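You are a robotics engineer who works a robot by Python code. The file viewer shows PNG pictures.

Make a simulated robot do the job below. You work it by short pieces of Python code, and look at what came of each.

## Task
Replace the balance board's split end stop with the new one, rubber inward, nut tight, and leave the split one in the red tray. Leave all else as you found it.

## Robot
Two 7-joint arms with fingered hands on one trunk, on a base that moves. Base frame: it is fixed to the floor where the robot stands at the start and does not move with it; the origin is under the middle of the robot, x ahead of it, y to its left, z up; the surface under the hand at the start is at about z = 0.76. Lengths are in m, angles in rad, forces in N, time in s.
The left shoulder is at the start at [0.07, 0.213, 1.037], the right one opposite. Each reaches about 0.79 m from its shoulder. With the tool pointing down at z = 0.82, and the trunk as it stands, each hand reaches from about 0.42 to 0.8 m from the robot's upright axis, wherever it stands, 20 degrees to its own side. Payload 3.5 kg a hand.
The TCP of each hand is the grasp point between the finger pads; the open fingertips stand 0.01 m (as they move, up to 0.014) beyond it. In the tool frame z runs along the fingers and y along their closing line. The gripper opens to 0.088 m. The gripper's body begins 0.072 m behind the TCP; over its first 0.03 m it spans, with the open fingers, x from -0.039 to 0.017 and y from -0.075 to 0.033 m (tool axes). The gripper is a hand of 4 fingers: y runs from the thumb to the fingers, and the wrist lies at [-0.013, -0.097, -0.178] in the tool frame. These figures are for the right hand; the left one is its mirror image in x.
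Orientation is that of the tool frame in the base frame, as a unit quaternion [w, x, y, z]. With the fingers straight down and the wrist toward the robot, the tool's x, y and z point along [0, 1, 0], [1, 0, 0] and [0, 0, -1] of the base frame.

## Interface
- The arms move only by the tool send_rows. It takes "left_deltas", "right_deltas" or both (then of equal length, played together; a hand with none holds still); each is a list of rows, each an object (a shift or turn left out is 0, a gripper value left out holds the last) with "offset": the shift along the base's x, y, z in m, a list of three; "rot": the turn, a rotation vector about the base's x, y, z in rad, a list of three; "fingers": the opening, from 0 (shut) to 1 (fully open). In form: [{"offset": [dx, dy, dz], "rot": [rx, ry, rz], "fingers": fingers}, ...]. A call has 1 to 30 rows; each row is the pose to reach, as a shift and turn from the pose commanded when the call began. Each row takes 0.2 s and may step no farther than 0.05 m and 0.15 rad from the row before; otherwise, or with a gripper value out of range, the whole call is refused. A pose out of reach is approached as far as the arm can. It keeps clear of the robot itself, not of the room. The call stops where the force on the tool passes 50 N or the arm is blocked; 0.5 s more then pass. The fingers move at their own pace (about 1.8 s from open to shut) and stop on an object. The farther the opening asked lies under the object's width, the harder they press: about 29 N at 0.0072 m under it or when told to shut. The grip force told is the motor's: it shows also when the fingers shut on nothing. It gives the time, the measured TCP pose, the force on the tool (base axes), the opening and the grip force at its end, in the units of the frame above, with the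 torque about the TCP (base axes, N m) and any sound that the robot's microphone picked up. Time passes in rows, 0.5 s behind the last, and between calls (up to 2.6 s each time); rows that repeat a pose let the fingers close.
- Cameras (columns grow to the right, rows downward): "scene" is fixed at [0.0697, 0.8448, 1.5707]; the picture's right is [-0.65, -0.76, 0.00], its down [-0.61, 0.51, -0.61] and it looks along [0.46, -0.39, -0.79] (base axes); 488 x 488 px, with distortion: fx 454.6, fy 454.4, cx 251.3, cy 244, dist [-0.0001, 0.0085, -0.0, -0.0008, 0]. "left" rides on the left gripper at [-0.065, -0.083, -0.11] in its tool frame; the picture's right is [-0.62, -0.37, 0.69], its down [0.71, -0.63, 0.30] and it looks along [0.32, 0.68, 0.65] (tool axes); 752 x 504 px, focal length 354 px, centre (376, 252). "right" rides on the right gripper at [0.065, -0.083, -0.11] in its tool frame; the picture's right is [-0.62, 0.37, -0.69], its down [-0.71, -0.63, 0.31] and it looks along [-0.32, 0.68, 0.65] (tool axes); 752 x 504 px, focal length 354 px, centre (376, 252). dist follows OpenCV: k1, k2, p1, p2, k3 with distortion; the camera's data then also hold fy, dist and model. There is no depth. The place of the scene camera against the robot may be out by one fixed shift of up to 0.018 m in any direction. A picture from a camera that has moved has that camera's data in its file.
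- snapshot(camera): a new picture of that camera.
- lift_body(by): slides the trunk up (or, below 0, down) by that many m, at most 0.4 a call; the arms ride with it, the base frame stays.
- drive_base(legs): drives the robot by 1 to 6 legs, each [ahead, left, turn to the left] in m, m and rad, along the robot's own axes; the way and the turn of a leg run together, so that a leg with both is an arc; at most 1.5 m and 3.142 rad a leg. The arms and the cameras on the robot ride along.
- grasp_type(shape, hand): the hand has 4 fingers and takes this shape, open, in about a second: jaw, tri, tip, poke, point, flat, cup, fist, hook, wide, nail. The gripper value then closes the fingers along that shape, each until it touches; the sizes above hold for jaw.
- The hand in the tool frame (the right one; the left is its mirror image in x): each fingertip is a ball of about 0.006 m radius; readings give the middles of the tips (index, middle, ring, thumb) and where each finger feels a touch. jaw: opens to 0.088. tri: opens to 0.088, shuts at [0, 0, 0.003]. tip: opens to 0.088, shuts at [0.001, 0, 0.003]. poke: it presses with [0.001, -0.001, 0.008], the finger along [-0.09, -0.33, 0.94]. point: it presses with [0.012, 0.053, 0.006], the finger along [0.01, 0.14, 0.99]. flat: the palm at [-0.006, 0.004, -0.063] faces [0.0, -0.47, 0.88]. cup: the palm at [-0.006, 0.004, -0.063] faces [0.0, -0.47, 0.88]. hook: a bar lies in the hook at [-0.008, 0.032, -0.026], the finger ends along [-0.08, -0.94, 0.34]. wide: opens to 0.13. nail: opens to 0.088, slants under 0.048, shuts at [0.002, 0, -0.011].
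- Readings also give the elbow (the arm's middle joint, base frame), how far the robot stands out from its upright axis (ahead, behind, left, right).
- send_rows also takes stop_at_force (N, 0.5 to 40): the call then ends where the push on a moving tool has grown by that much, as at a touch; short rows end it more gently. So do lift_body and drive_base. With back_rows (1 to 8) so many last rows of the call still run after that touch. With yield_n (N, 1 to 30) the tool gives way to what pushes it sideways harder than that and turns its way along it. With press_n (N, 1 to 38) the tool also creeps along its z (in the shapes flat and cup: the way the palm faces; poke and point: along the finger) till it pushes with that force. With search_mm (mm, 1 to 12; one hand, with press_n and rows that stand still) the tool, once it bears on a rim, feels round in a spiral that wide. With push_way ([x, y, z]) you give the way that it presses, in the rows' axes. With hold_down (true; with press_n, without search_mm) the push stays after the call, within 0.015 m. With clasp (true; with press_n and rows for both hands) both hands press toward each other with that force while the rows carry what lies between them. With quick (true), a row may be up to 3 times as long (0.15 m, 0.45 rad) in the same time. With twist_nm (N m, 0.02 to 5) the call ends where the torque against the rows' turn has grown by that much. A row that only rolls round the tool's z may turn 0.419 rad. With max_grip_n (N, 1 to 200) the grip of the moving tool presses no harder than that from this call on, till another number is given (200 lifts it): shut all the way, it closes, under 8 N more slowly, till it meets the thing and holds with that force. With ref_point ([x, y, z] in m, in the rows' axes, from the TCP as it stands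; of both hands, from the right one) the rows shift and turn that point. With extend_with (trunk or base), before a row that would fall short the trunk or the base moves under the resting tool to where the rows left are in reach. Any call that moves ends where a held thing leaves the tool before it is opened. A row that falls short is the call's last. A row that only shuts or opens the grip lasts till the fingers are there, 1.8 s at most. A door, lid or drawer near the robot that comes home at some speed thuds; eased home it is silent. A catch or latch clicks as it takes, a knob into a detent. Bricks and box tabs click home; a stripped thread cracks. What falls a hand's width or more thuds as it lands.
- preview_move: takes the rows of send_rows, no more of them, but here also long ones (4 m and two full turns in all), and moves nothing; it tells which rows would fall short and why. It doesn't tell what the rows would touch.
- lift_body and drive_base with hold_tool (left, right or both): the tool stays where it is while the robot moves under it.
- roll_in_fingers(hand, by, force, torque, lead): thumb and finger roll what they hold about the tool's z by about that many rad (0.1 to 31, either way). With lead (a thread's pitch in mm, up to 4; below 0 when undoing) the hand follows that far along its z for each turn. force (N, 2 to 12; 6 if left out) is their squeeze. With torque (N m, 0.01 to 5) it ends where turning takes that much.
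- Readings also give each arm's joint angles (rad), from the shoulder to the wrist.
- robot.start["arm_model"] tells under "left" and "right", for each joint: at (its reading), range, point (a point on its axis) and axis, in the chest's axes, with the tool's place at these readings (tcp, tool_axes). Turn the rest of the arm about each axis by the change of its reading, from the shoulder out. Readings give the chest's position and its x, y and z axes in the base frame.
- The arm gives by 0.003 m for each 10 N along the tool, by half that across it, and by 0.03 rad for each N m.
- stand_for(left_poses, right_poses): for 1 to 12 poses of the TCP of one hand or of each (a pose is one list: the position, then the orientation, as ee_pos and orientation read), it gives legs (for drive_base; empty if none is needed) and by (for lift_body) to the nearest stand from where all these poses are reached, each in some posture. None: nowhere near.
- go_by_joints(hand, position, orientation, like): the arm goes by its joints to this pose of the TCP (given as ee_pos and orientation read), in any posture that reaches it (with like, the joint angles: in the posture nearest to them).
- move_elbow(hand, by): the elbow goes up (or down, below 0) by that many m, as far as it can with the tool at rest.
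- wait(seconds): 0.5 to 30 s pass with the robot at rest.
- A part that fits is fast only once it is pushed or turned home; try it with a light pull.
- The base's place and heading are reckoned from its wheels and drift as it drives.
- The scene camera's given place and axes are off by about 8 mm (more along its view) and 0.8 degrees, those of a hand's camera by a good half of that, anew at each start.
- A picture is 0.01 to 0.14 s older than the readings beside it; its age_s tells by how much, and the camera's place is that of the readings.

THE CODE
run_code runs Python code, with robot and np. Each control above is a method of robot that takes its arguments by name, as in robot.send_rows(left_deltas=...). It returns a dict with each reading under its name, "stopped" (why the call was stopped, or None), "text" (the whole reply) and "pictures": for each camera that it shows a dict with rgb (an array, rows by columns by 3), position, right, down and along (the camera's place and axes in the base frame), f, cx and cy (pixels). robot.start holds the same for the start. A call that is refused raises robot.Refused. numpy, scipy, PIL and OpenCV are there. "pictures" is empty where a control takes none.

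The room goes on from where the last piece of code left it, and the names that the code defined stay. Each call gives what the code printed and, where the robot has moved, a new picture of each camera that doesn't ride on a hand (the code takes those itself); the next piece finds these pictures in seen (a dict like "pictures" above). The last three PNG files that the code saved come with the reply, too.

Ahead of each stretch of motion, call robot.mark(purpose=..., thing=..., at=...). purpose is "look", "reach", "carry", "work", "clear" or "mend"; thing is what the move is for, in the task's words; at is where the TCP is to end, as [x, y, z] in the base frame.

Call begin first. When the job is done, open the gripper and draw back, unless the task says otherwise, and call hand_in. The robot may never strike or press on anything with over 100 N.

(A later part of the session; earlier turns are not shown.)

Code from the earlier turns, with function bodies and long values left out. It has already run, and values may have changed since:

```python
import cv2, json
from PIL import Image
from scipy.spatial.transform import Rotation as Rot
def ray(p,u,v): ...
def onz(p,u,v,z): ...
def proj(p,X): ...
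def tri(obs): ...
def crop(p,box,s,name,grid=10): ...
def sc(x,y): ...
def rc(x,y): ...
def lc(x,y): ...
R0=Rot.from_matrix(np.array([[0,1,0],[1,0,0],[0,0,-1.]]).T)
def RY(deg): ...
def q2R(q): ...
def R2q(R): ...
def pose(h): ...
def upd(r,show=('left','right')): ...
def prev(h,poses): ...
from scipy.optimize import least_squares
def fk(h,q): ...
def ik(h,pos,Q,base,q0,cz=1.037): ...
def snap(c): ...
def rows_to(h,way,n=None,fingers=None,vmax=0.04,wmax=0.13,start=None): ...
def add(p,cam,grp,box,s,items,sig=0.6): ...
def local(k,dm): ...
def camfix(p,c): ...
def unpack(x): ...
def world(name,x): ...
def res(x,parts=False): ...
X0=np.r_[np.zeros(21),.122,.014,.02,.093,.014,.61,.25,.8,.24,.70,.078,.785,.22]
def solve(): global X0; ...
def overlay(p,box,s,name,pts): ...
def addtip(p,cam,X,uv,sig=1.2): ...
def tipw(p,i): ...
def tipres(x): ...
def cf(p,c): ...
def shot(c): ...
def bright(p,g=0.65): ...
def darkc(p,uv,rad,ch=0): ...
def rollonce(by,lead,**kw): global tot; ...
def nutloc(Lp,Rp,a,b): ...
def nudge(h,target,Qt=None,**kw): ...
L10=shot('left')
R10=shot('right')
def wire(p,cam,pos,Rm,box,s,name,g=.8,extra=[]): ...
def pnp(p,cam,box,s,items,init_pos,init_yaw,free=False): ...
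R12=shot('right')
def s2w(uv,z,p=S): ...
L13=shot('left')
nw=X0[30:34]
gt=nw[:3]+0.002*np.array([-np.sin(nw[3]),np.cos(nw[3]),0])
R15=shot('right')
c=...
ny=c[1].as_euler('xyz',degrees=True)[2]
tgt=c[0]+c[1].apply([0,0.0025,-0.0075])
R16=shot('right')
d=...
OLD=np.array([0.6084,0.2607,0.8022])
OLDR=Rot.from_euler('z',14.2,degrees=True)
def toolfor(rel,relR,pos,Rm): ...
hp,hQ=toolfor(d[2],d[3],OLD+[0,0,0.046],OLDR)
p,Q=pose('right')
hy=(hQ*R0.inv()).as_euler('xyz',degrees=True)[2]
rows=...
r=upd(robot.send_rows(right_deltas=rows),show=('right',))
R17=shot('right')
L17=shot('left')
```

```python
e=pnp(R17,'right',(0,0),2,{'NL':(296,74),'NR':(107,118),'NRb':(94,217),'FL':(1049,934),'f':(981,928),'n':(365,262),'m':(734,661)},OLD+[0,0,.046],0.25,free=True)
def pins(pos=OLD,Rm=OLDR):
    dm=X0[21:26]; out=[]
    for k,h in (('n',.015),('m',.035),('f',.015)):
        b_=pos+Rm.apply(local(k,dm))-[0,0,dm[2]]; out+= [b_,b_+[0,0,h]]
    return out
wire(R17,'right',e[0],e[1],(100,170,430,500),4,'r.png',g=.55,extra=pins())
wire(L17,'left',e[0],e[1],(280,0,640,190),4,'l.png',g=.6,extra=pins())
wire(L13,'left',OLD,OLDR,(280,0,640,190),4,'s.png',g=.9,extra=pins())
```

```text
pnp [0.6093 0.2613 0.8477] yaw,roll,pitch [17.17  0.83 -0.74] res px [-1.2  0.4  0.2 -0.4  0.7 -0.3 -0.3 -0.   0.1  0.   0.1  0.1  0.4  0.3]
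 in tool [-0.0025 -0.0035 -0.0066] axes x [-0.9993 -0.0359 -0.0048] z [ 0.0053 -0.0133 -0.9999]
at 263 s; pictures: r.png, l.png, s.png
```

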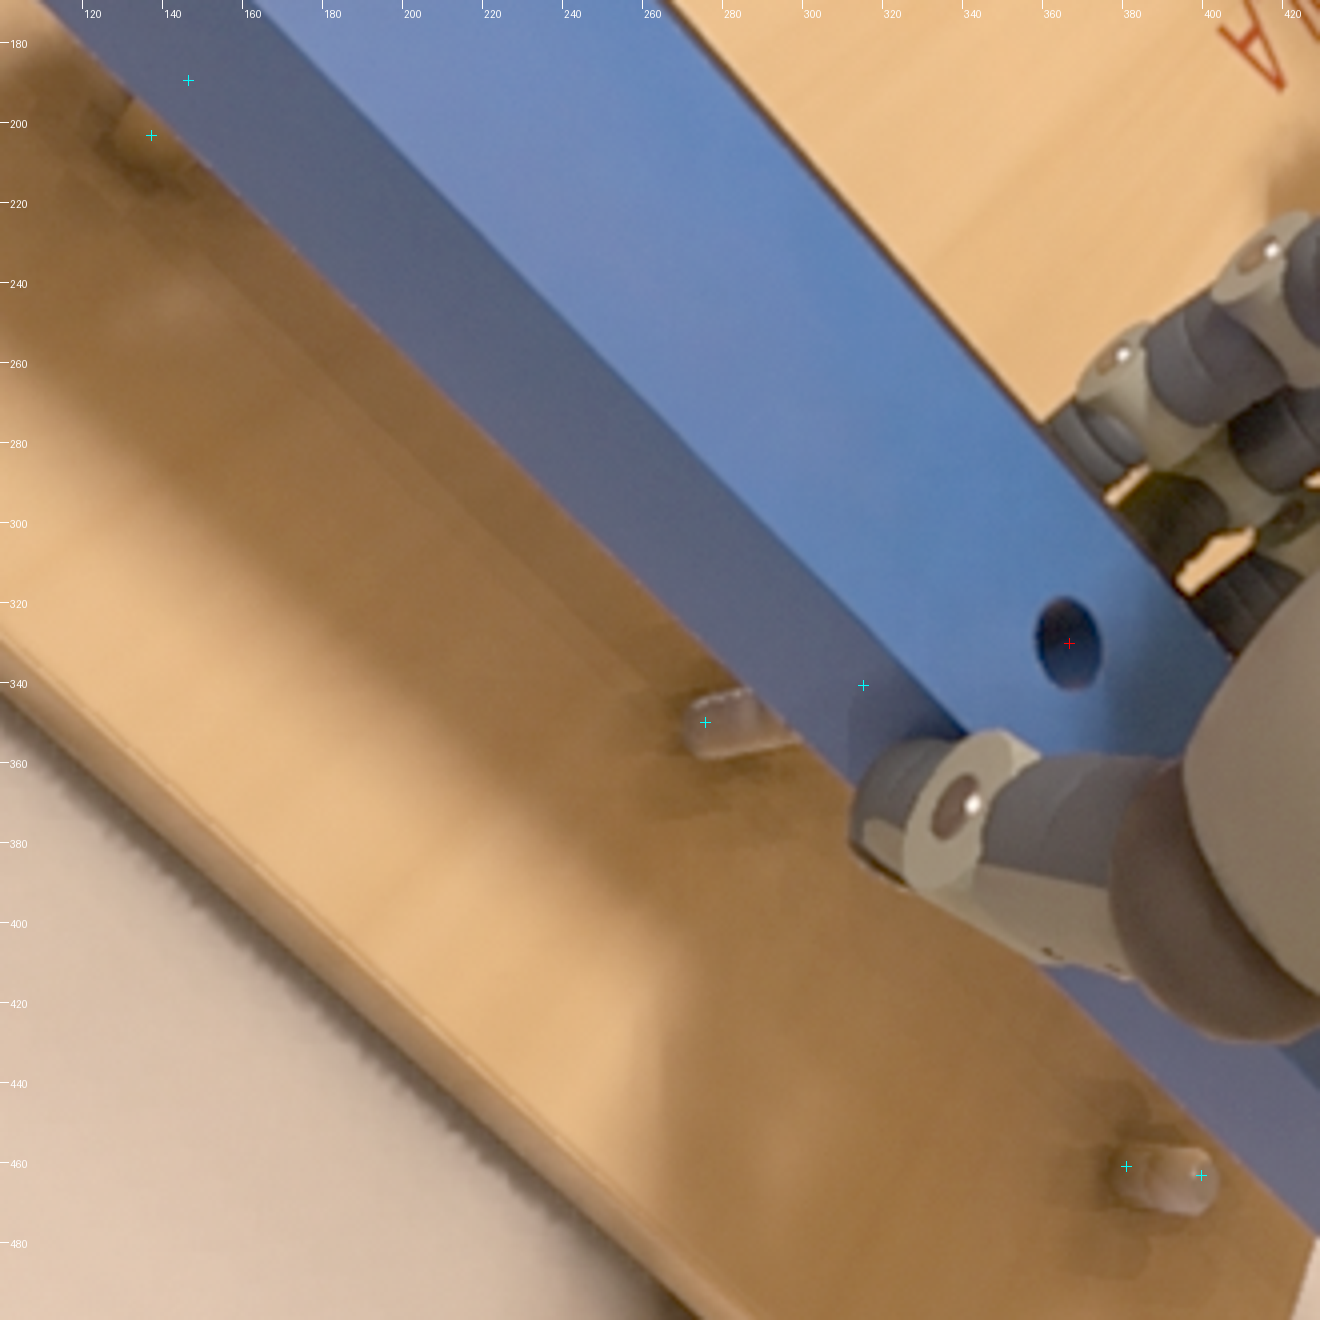

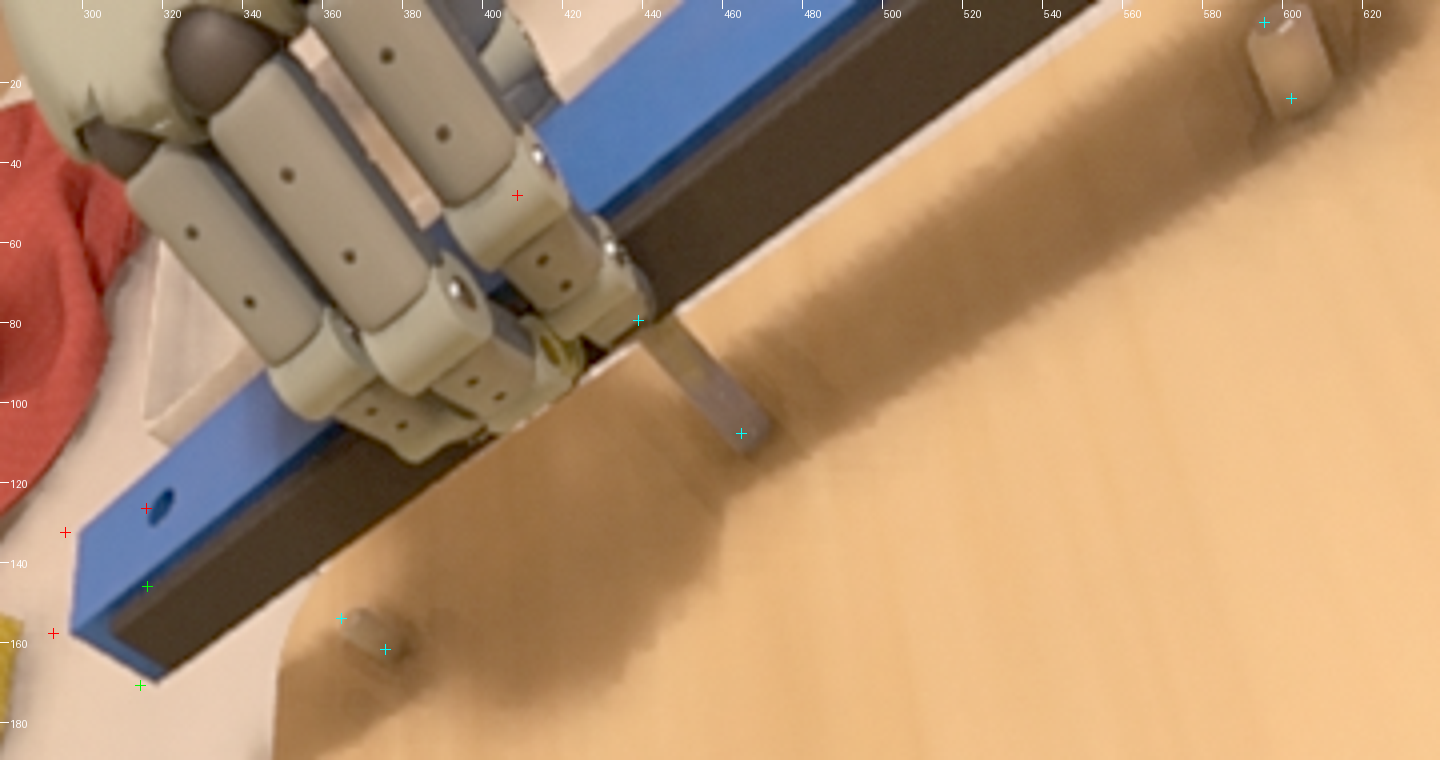

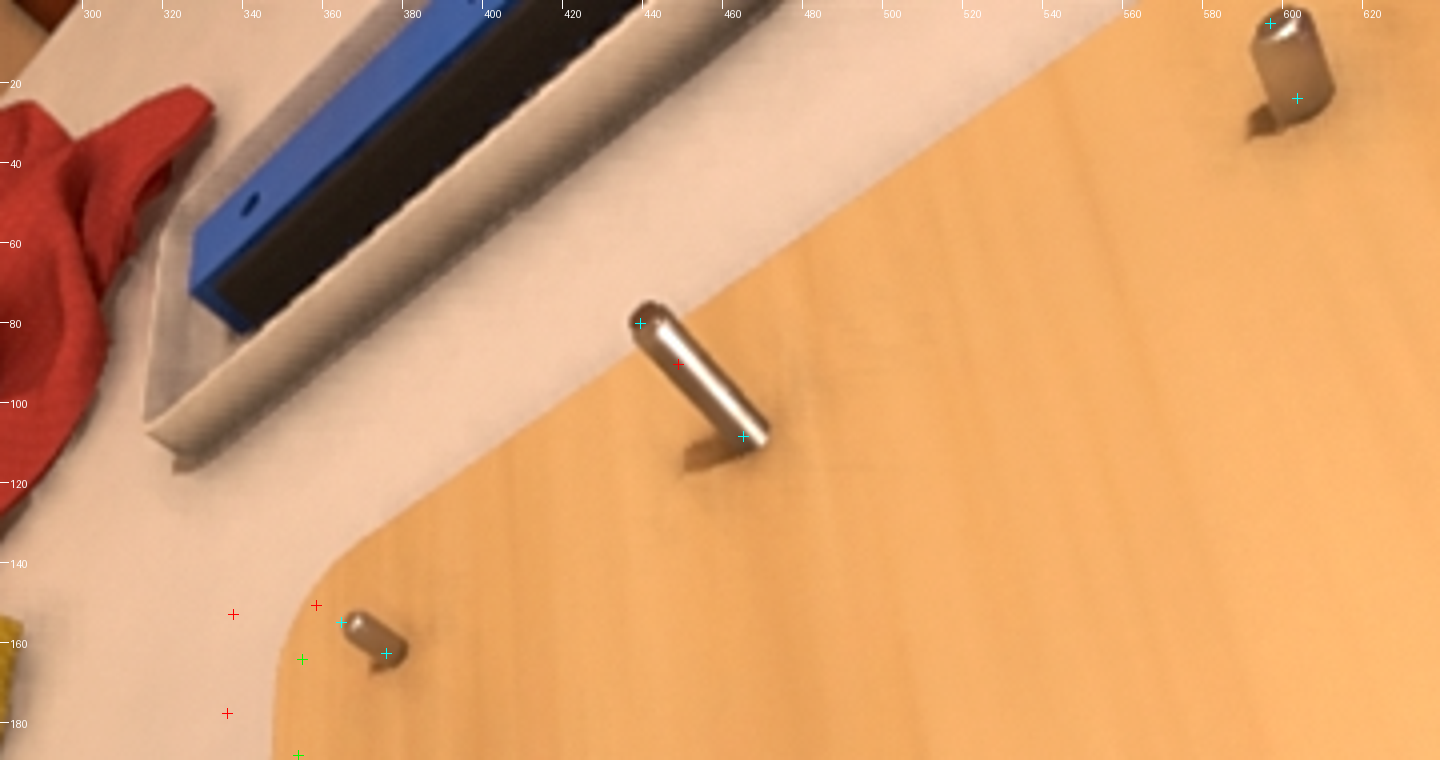

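```python
J=[]
def jadd(key,p,cam,box,s,items,sig=0.5):
    for name,(x,y) in items.items(): J.append((key,p,cam,name,np.array([box[0]+x/s,box[1]+y/s]),sig))
jadd('R10',R10,'right',(10,100),3,{'o.NL':(285,56),'o.NR':(63,153),'o.NRb':(54,239),'o.FL':(1308,1030),'o.FR':(1273,1184),'b.mt':(912,706)},0.7)
jadd('L10',L10,'left',(320,0),4,{'b.mt':(487,315),'o.FR':(82,613),'o.FL':(78,708),'o.FLb':(148,750),'o.NLb':(1420,20)},0.7)
jadd('L13',L13,'left',(280,0),4,{'b.mt':(648,317),'b.mb':(752,430),'b.nt':(1281,22),'b.nb':(1305,95),'b.ft':(354,624),'b.fb':(393,651)})
jadd('R15',R15,'right',(0,60),3,{'b.mt':(1214,48),'b.mb':(1116,132),'b.ft':(1350,372),'b.fb':(1313,392)})
jadd('R12',R12,'right',(0,0),2,{'b.nt':(259,403),'b.nb':(240,425),'b.mb':(548,700)},1.0)
BASEJ=list(J)
jadd('R17',R17,'right',(0,0),2,{'s.NL':(296,74),'s.NR':(107,118),'s.NRb':(94,217),'s.FL':(1049,934),'s.f':(981,928),'s.n':(365,262),'s.m':(734,661)})
jadd('R17',R17,'right',(100,170),4,{'b.mb':(708,727),'b.ft':(1199,1181)},0.6)
jadd('R17',R17,'right',(100,170),4,{'b.fb':(1133,1176),'b.nb':(152,140)},1.5)
jadd('L17',L17,'left',(280,0),4,{'b.mb':(750,431),'b.nt':(1279,20),'b.nb':(1303,92),'b.ft':(353,622),'b.fb':(393,651),'s.FR':(79,533),'s.FL':(70,632),'s.FLb':(157,684),'s.f':(161,507)})
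def joint(J,s0):
    keys=sorted({j[0] for j in J}); dm=X0[21:26]
    cams={j[0]:cf(j[1],j[2]) for j in J}; tp={j[0]:j[1]['pose'][0] for j in J}
    def pt(name,x):
        a,k=name.split('.'); Rb=Rot.from_euler('z',x[3])
        if a=='o': return x[:3]+Rb.apply(local(k,dm)+[x[12],x[13],0])
        if a=='b':
            h=0 if k[1]=='b' else (x[4] if k[0]=='m' else x[5])
            return x[:3]+Rb.apply(local(k[0],dm)+[0,0,h-dm[2]])
        return x[6:9]+Rot.from_euler('xyz',x[9:12]).apply(local(k,dm))
    def f(x):
        out=[]
        for key,p,cam,name,uv,sig in J:
            i=14+6*keys.index(key); X=pt(name,x)
            X=Rot.from_rotvec(x[i+3:i+6]).apply(X-tp[key])+tp[key]+x[i:i+3]
            out.append((proj(cams[key],X)-uv)/sig)
        return np.r_[np.ravel(out),x[14:]/np.tile([.001]*3+[.005]*3,len(keys)),x[12:14]/.0004]
    x0=np.r_[OLD,np.radians(14.2),.035,.013,s0[0],s0[1].as_euler('xyz'),0,0,np.zeros(6*len(keys))]
    so=least_squares(f,x0,x_scale=1e-3,loss='soft_l1',f_scale=2); x=so.x
    Cv=np.linalg.inv(so.jac.T@so.jac)
    print('board',x[:3],np.degrees(x[3]).round(2),'stud h',x[4].round(4),'pin h',x[5].round(4),'cost',round(so.cost,1))
    print('stop',x[6:9],np.degrees(x[9:12]).round(2))
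    Rs=Rot.from_euler('xyz',x[9:12]); hb=x[6:9]+Rs.apply([0,0,-dm[2]])
    print('hole bottom - stud',hb-pt('b.mt',x),'sd',np.sqrt(np.diag(Cv)[6:9]+np.diag(Cv)[:3]-2*np.diag(Cv[:3,6:9])))
    print([(j[0],j[3],(so.fun[2*i:2*i+2]*j[5]).round(1)) for i,j in enumerate(J) if np.abs(so.fun[2*i:2*i+2]).max()>2])
    return x,hb,Rs
x,hb,Rs=joint(J,e)
```

```text
board [0.6082 0.2603 0.802 ] 14.34 stud h 0.036 pin h 0.0139 cost 21.6
stop [0.6082 0.261  0.847 ] [ 0.82 -0.72 17.2 ]
hole bottom - stud [0.0002 0.001  0.009 ] sd [0.0004 0.0004 0.0005]
[('R17', 's.NL', array([-1.3,  0.5]))]
at 263 s; pictures: none, as the robot has not moved
```

```python
p,Q=pose('right')
dR=Rot.from_euler('z',x[3])*Rs.inv(); rv=dR.as_rotvec()*np.array([0.6,0.8,1]); print(np.degrees(rv))
ref=(e[0]+e[1].apply([0,0,-0.023]))-p
dxy=np.array([-0.0002,-0.0010,0])
robot.mark(purpose='work',thing='new end stop',at=[0.606,0.263,0.816])
rows=[dict(offset=(dxy*k+[0,0,-z]).tolist(),rot=(rv*k).tolist()) for k,z in ((.5,.001),(1,.003),(1,.006),(1,.009),(1,.012),(1,.016),(1,.021),(1,.025))]
r=upd(robot.send_rows(right_deltas=rows,ref_point=ref.tolist(),stop_at_force=4),show=('right',)); print(r.get('right_touch'))
R18=shot('right'); L18=shot('left')
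Image.fromarray(bright(R18,.7)['rgb']).resize((1504,1008),Image.BICUBIC).save('r.png')
crop(bright(L18,.6),(280,0,680,220),4,'l.png',20)
```

```text
[-0.5923  0.3715 -2.867 ]
t 265.1 stopped: None
right [0.6059 0.264  0.8163] rpy [  0.29   0.42 106.55] F [-0.7, -0.4, -1.0] T [-0.03, 0.03, -0.02] w 0.0232 g 27.9
[[0.0047, 0.0161, 0.0032], [-0.0091, 0.0163, 0.0032], [-0.0226, 0.0162, 0.0001], [-0.0006, -0.0187, 0.0025]]
at 265 s; pictures: scene, r.png, l.png
```

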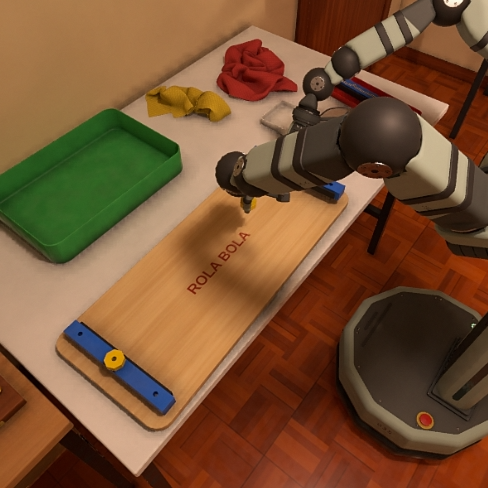

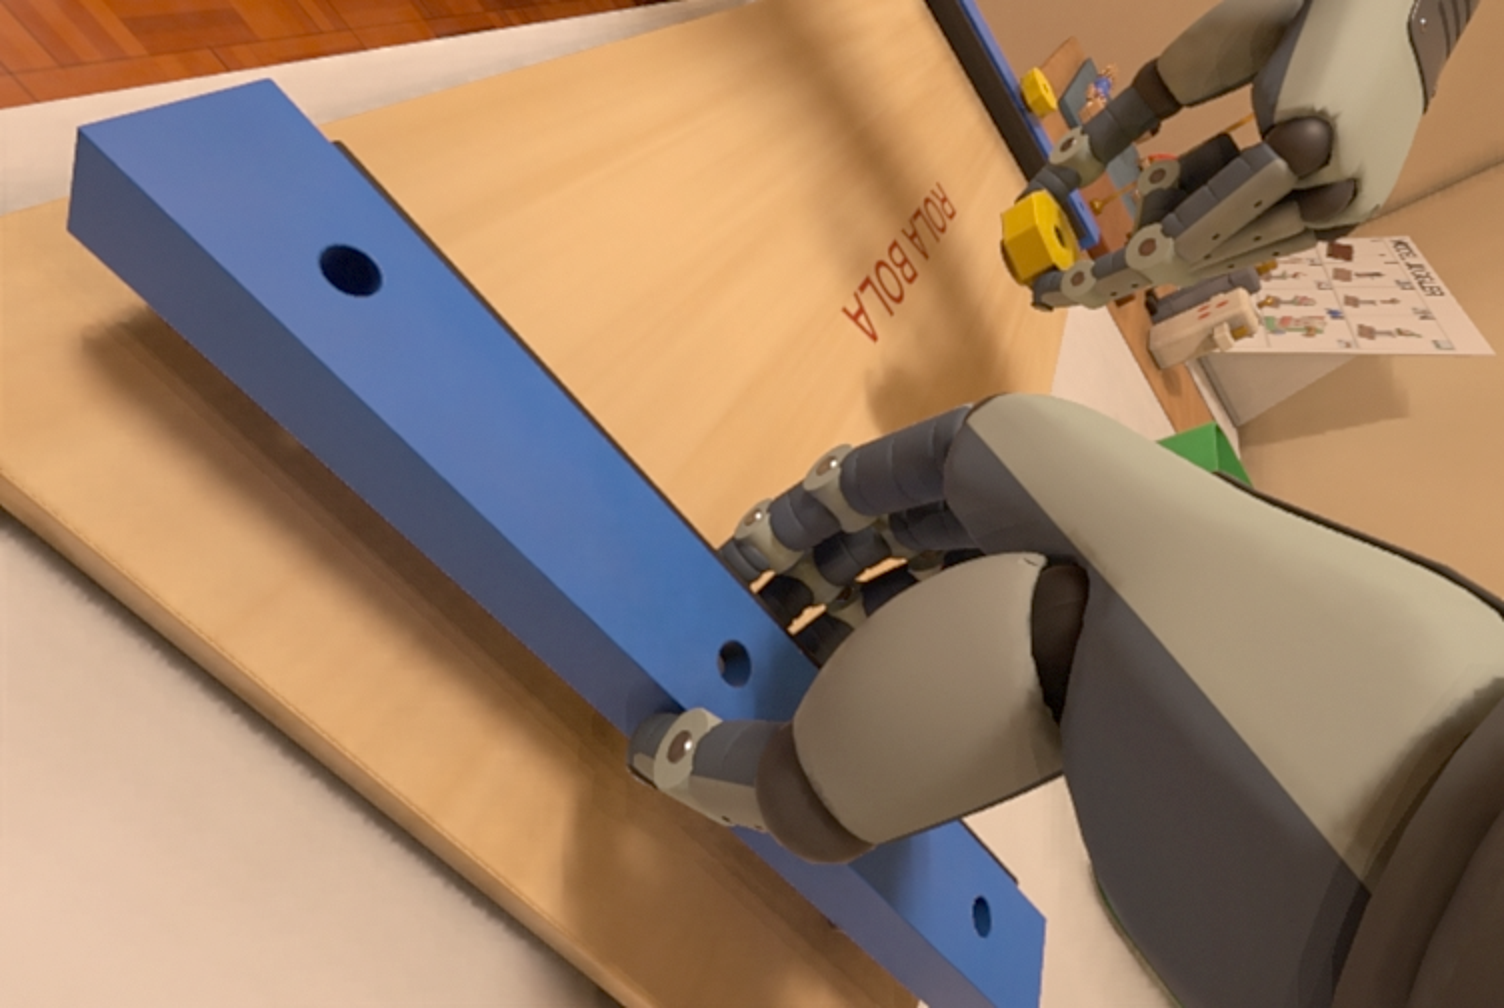

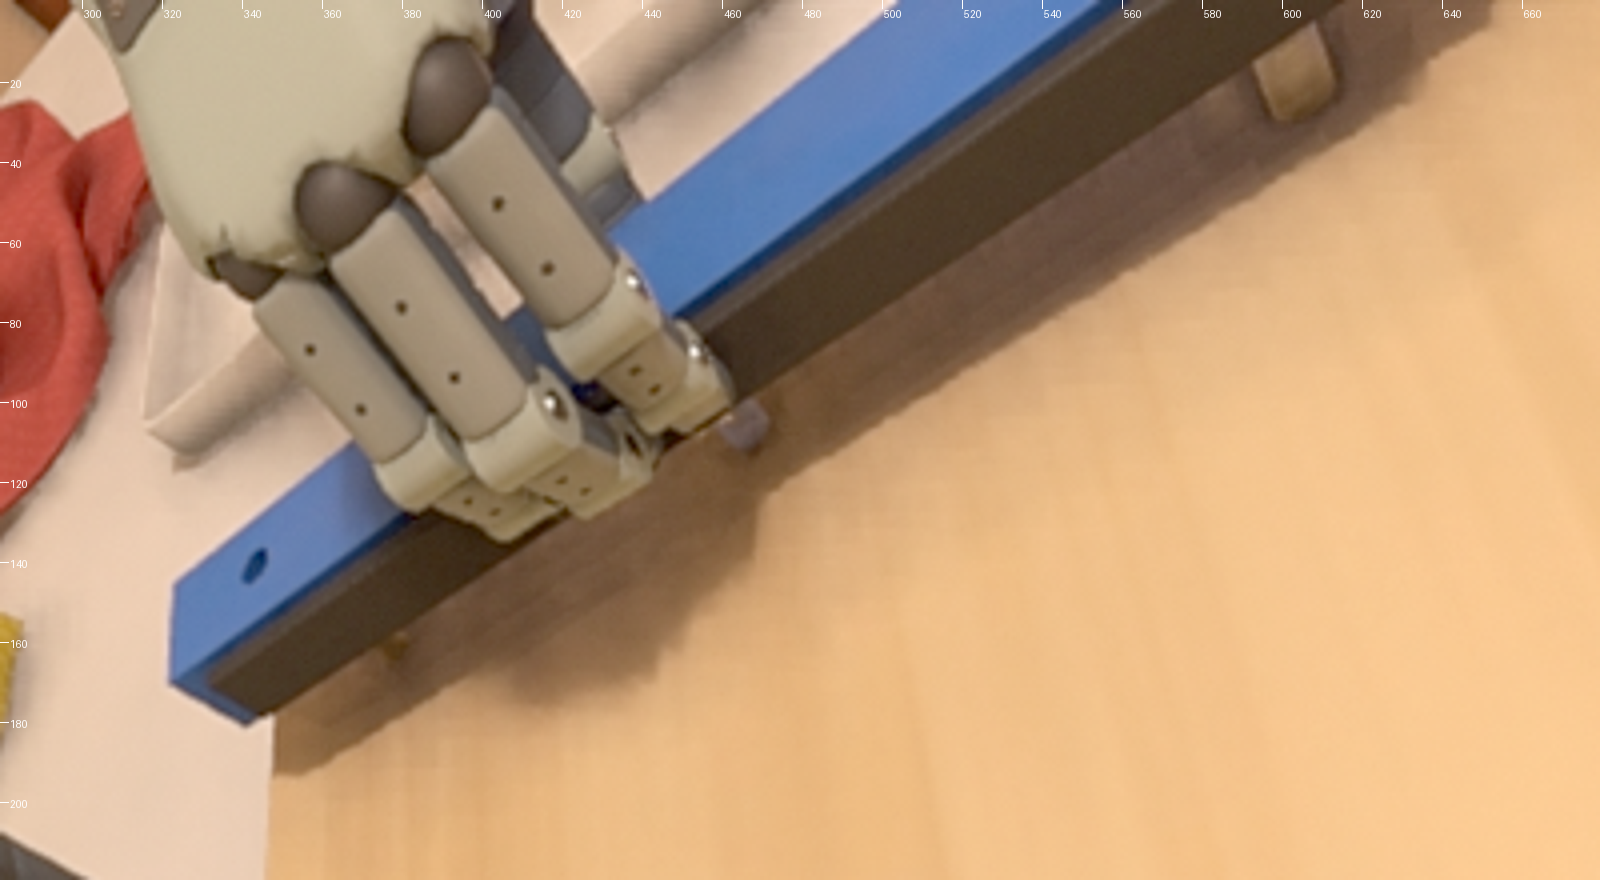

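```python
from scipy.ndimage import map_coordinates, gaussian_filter
def edge(p,a,b,k=4,n=40,w=(1,1,1),sign=0):
    img=gaussian_filter(p['rgb'].astype(float)@np.array(w,float),0.7)
    a=np.array(a,float);b=np.array(b,float); t=(b-a)/np.linalg.norm(b-a); nn=np.array([-t[1],t[0]]); out=[]
    ss=np.arange(-k,k+.01,.1)
    for u in np.linspace(0,1,n):
        c=a+(b-a)*u; prof=0
        for dt in (-2,-1,0,1,2):
            P_=c+dt*t+ss[:,None]*nn; prof=prof+map_coordinates(img,[P_[:,1]-.5,P_[:,0]-.5],order=3,prefilter=False,mode='nearest')
        g=np.gradient(prof); g=np.abs(g) if sign==0 else g*sign
        out.append(c+ss[g.argmax()]*nn)
    out=np.array(out); L_=cv2.fitLine(out.astype(np.float32),cv2.DIST_HUBER,0.3,.001,.001).ravel()
    d_=L_[:2]; c=L_[2:]; rs=(out-c)@np.array([-d_[1],d_[0]])
    return c+d_*((a-c)@d_),c+d_*((b-c)@d_),np.median(np.abs(rs))
def lineyaw(p,cam,a,b,z,**kw):
    A,B,s=edge(p,a,b,**kw); q=cf(p,cam); A=onz(q,*A,z);B=onz(q,*B,z); d_=B-A
    yaw=np.degrees(np.arctan2(d_[1],d_[0])); n_=np.array([-d_[1],d_[0]])/np.hypot(*d_[:2])
    return round(yaw,2),round(float((A[:2]-OLD[:2])@n_),4),round(s,2)
zb=0.779-0.017
# lower silhouette of the board's end against the table
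print('R10 board',lineyaw(R10,'right',(5,288),(300,497),zb,k=5))
print('R17 board',lineyaw(R17,'right',(5,261),(272,498),zb,k=5))
print('R18 board',lineyaw(R18,'right',(5,259),(296,498),zb,k=5))
print('R10 top',lineyaw(R10,'right',(5,274),(310,497),0.779,k=4))
print('R17 top',lineyaw(R17,'right',(5,244),(280,498),0.779,k=4))
print('R18 top',lineyaw(R18,'right',(5,241),(305,498),0.779,k=4))
e2=pnp(R18,'right',(0,0),2,{'NL':(271,78),'NR':(79,128),'NRb':(66,229),'FL':(1047,919),'f':(982,916),'n':(351,269),'m':(734,663)},OLD+[0,0,.021],0.25,free=True)
J=list(BASEJ)
jadd('R18',R18,'right',(0,0),2,{'s.NL':(271,78),'s.NR':(79,128),'s.NRb':(66,229),'s.FL':(1047,919),'s.f':(982,916),'s.n':(351,269),'s.m':(734,663)})
jadd('L18',L18,'left',(280,0),4,{'b.mb':(749,431),'b.nb':(1304,93),'b.fb':(393,651),'s.FR':(174,585),'s.FL':(168,682),'s.FLb':(246,726),'s.f':(255,566)})
x,hb,Rs=joint(J,e2)
```

```text
R10 board (np.float64(14.15), -0.0467, np.float64(1.16))
R17 board (np.float64(13.94), -0.0474, np.float64(0.16))
R18 board (np.float64(12.71), -0.0469, np.float64(1.75))
R10 top (np.float64(12.98), -0.046, np.float64(1.4))
R17 top (np.float64(13.91), -0.0453, np.float64(0.09))
R18 top (np.float64(12.5), -0.0473, np.float64(1.71))
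pnp [0.6083 0.2606 0.824 ] yaw,roll,pitch [16.39 -0.86  0.09] res px [-0.6  0.3  0.  -0.6  0.6 -0.4 -0.1 -0.2  0.1  0.2 -0.2  0.8  0.3  0.1]
 in tool [-0.0013 -0.004  -0.0077] axes x [-1.     -0.0029 -0.0035] z [ 0.0034  0.0077 -1.    ]
board [0.6081 0.2605 0.8021] 14.32 stud h 0.036 pin h 0.0139 cost 17.6
stop [0.608  0.2603 0.823 ] [-0.75  0.35 16.38]
hole bottom - stud [-0.0001 -0.0006 -0.0152] sd [0.0009 0.0008 0.0008]
[]
at 265 s; pictures: none, as the robot has not moved
```

```python
def holes(p):
    return [darkc(p,uv,rad,ch=2) for uv,rad in (((176,134),24),((367,331),15),((491,458),13))]
print(np.round(holes(R18),1).tolist())
for i in range(3):
    rr=robot.snapshot(camera='right'); p_=rr['pictures']['right']; print(rr.get('time_s'),np.round(holes(p_),1).tolist())
crop(bright(R18,.9),(0,220,340,504),4,'r.png',20)
for nm,p_,a_,b_ in (('R10',R10,(5,286),(300,497)),('R17',R17,(5,260),(272,498)),('R18',R18,(5,258),(300,497))):
    for sg in (1,-1):
        print(nm,sg,lineyaw(p_,'right',a_,b_,zb,k=9,sign=sg,w=(0,0,1)))
```

```text
[[175.2, 135.5], [368.1, 332.0], [490.8, 457.8]]
None [[175.2, 135.5], [368.1, 332.1], [490.8, 457.8]]
None [[175.2, 135.5], [368.1, 332.1], [490.8, 457.8]]
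None [[175.2, 135.5], [368.1, 332.0], [490.8, 457.7]]
R10 1 (np.float64(14.24), -0.0469, np.float64(0.52))
R10 -1 (np.float64(14.18), -0.0443, np.float64(0.17))
R17 1 (np.float64(14.2), -0.0474, np.float64(0.51))
R17 -1 (np.float64(14.04), -0.0449, np.float64(0.07))
R18 1 (np.float64(14.14), -0.0472, np.float64(0.43))
R18 -1 (np.float64(14.24), -0.0445, np.float64(0.08))
at 265 s; pictures: r.png
```

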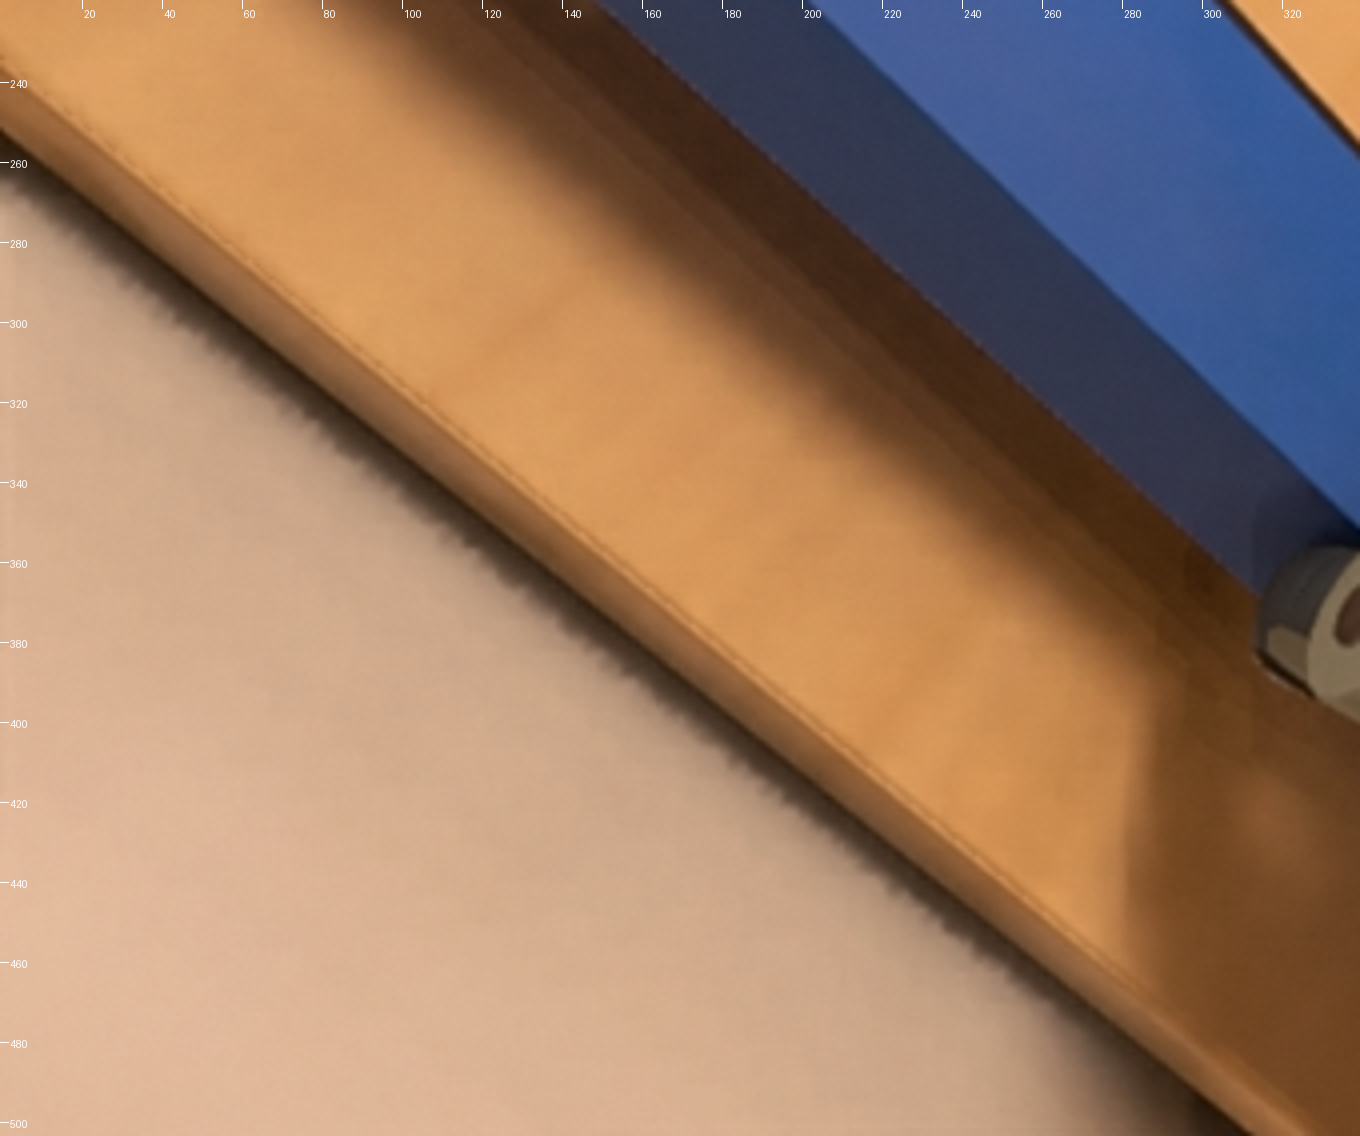

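```python
p,Q=pose('right'); ref=(e2[0]+e2[1].apply([0,0,-0.015]))-p
rv=np.radians([0.3,0,-2.2])
robot.mark(purpose='work',thing='new end stop',at=[0.606,0.263,0.794])
rows=[dict(offset=[0,0,-z],rot=(rv*k).tolist()) for k,z in ((.5,.001),(1,.002),(1,.004),(1,.006),(1,.008),(1,.011),(1,.015),(1,.019),(1,.022),(1,.025))]
r=upd(robot.send_rows(right_deltas=rows,ref_point=ref.tolist(),stop_at_force=4),show=('right',)); print(r.get('right_touch'),[l for l in r['text'].split('\n') if 'sound' in l or 'heard' in l])
R19=shot('right'); L19=shot('left')
Image.fromarray(bright(R19,.7)['rgb']).resize((1504,1008),Image.BICUBIC).save('r.png')
crop(bright(L19,.6),(280,0,680,220),4,'l.png',20)
```

```text
t 267.8 stopped: stopped in row 10 (right hand): the force on the tool changed by as much as was asked; the commanded pose now lies on the row's line, as far along as the tool got
right [0.6062 0.2637 0.7952] rpy [  0.16   0.33 104.48] F [0.4, 0.8, -0.1] T [0.01, 0.0, 0.13] w 0.0228 g 28.6
[[0.0048, 0.0157, 0.0031], [-0.0092, 0.0172, 0.0025], [-0.0231, 0.0161, -0.0006], [-0.0002, -0.0186, 0.0019]] []
at 268 s; pictures: scene, r.png, l.png
```

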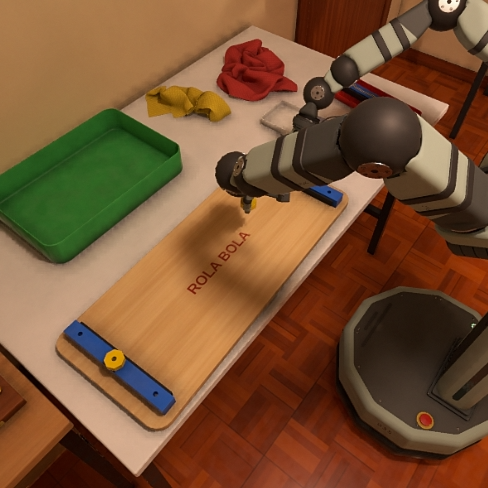

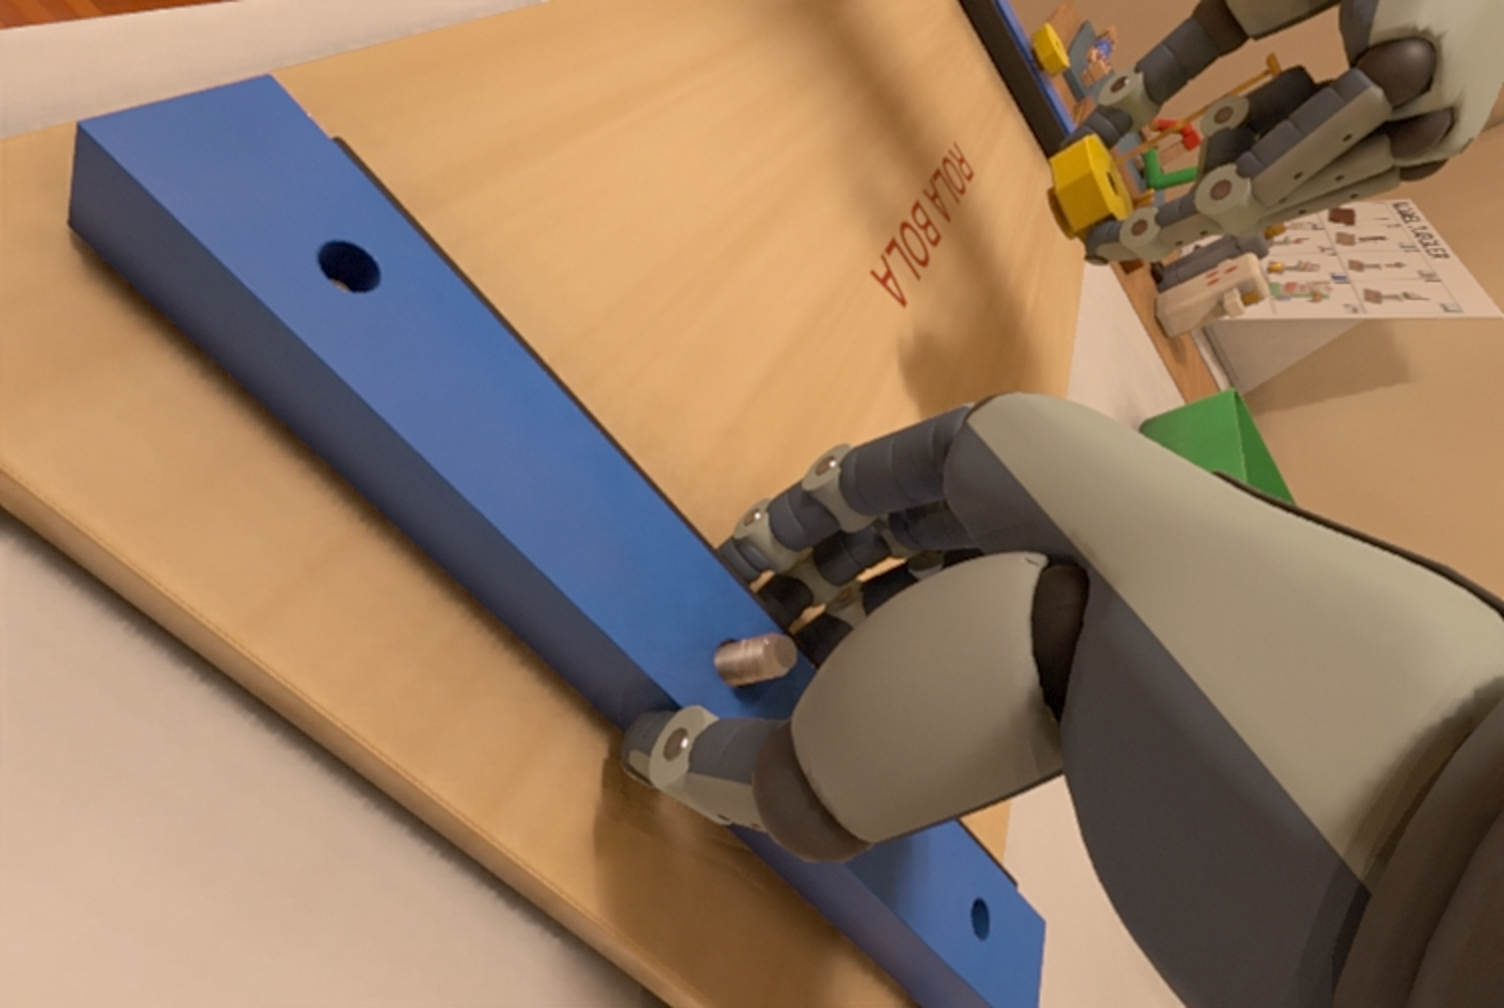

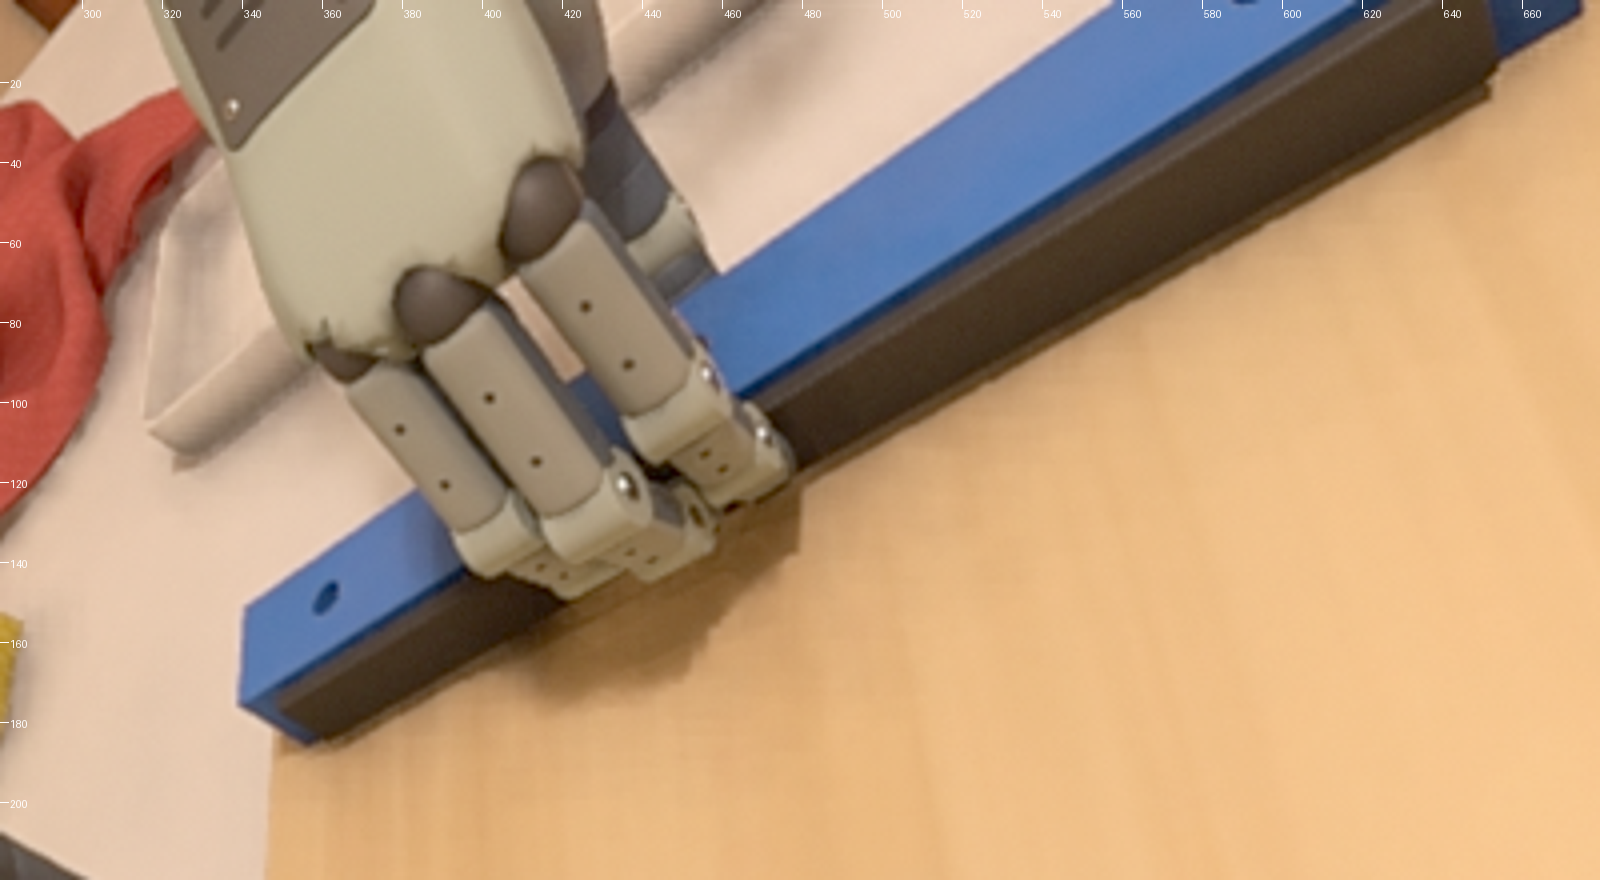

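```python
p,Q=pose('right')
robot.mark(purpose='clear',thing='new end stop',at=[0.655,0.05,0.92])
upd(robot.send_rows(right_deltas=[dict(fingers=0.6)]),show=None)
p,Q=pose('right')
rr=rows_to('right',[([p[0],p[1],0.838],None),([0.62,0.20,0.885],RY(103.7)),([0.654,0.05,0.92],RY(103.5))],vmax=0.036)
lr=rows_to('left',[([0.600,0.29,0.858],RY(-34)),([0.6080,0.2605,0.840],RY(-32.1))],vmax=0.035)
k=len(rr)-4
lr=[dict(offset=[0,0,0])]*k+lr; rr=rr+[rr[-1]]*(len(lr)-len(rr))
pl=pose('left')[0]
print(len(rr),[round(float(np.linalg.norm(p+np.array(a_['offset'])-pl-np.array(b_['offset']))),3) for a_,b_ in zip(rr,lr)])
robot.mark(purpose='carry',thing='nut',at=[0.608,0.2605,0.840])
r=upd(robot.send_rows(right_deltas=rr,left_deltas=lr)); print(r.get('left_touch'))
L20=shot('left');R20=shot('right')
crop(bright(L20),(320,260,500,400),7,'l.png',20);crop(bright(R20),(340,130,440,220),12,'r.png',20)
```

```text
12 [0.187, 0.183, 0.208, 0.246, 0.278, 0.295, 0.298, 0.303, 0.292, 0.264, 0.239, 0.23]
t 272.8 stopped: None
left [0.6061 0.2624 0.8412] rpy [  0.26  -0.01 -32.36] F [0.3, -0.5, 0.5] T [-0.03, 0.01, 0.02] w 0.0269 g 9.8
right [0.6535 0.0484 0.9221] rpy [  0.07  -0.35 103.78] F [-0.2, 0.3, 0.0] T [-0.03, 0.01, 0.02] w 0.0525 g 0.0
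[[0.0015, 0.017, 0.0032], None, None, [0.0009, -0.0157, 0.002]]
at 273 s; pictures: scene, l.png, r.png
```

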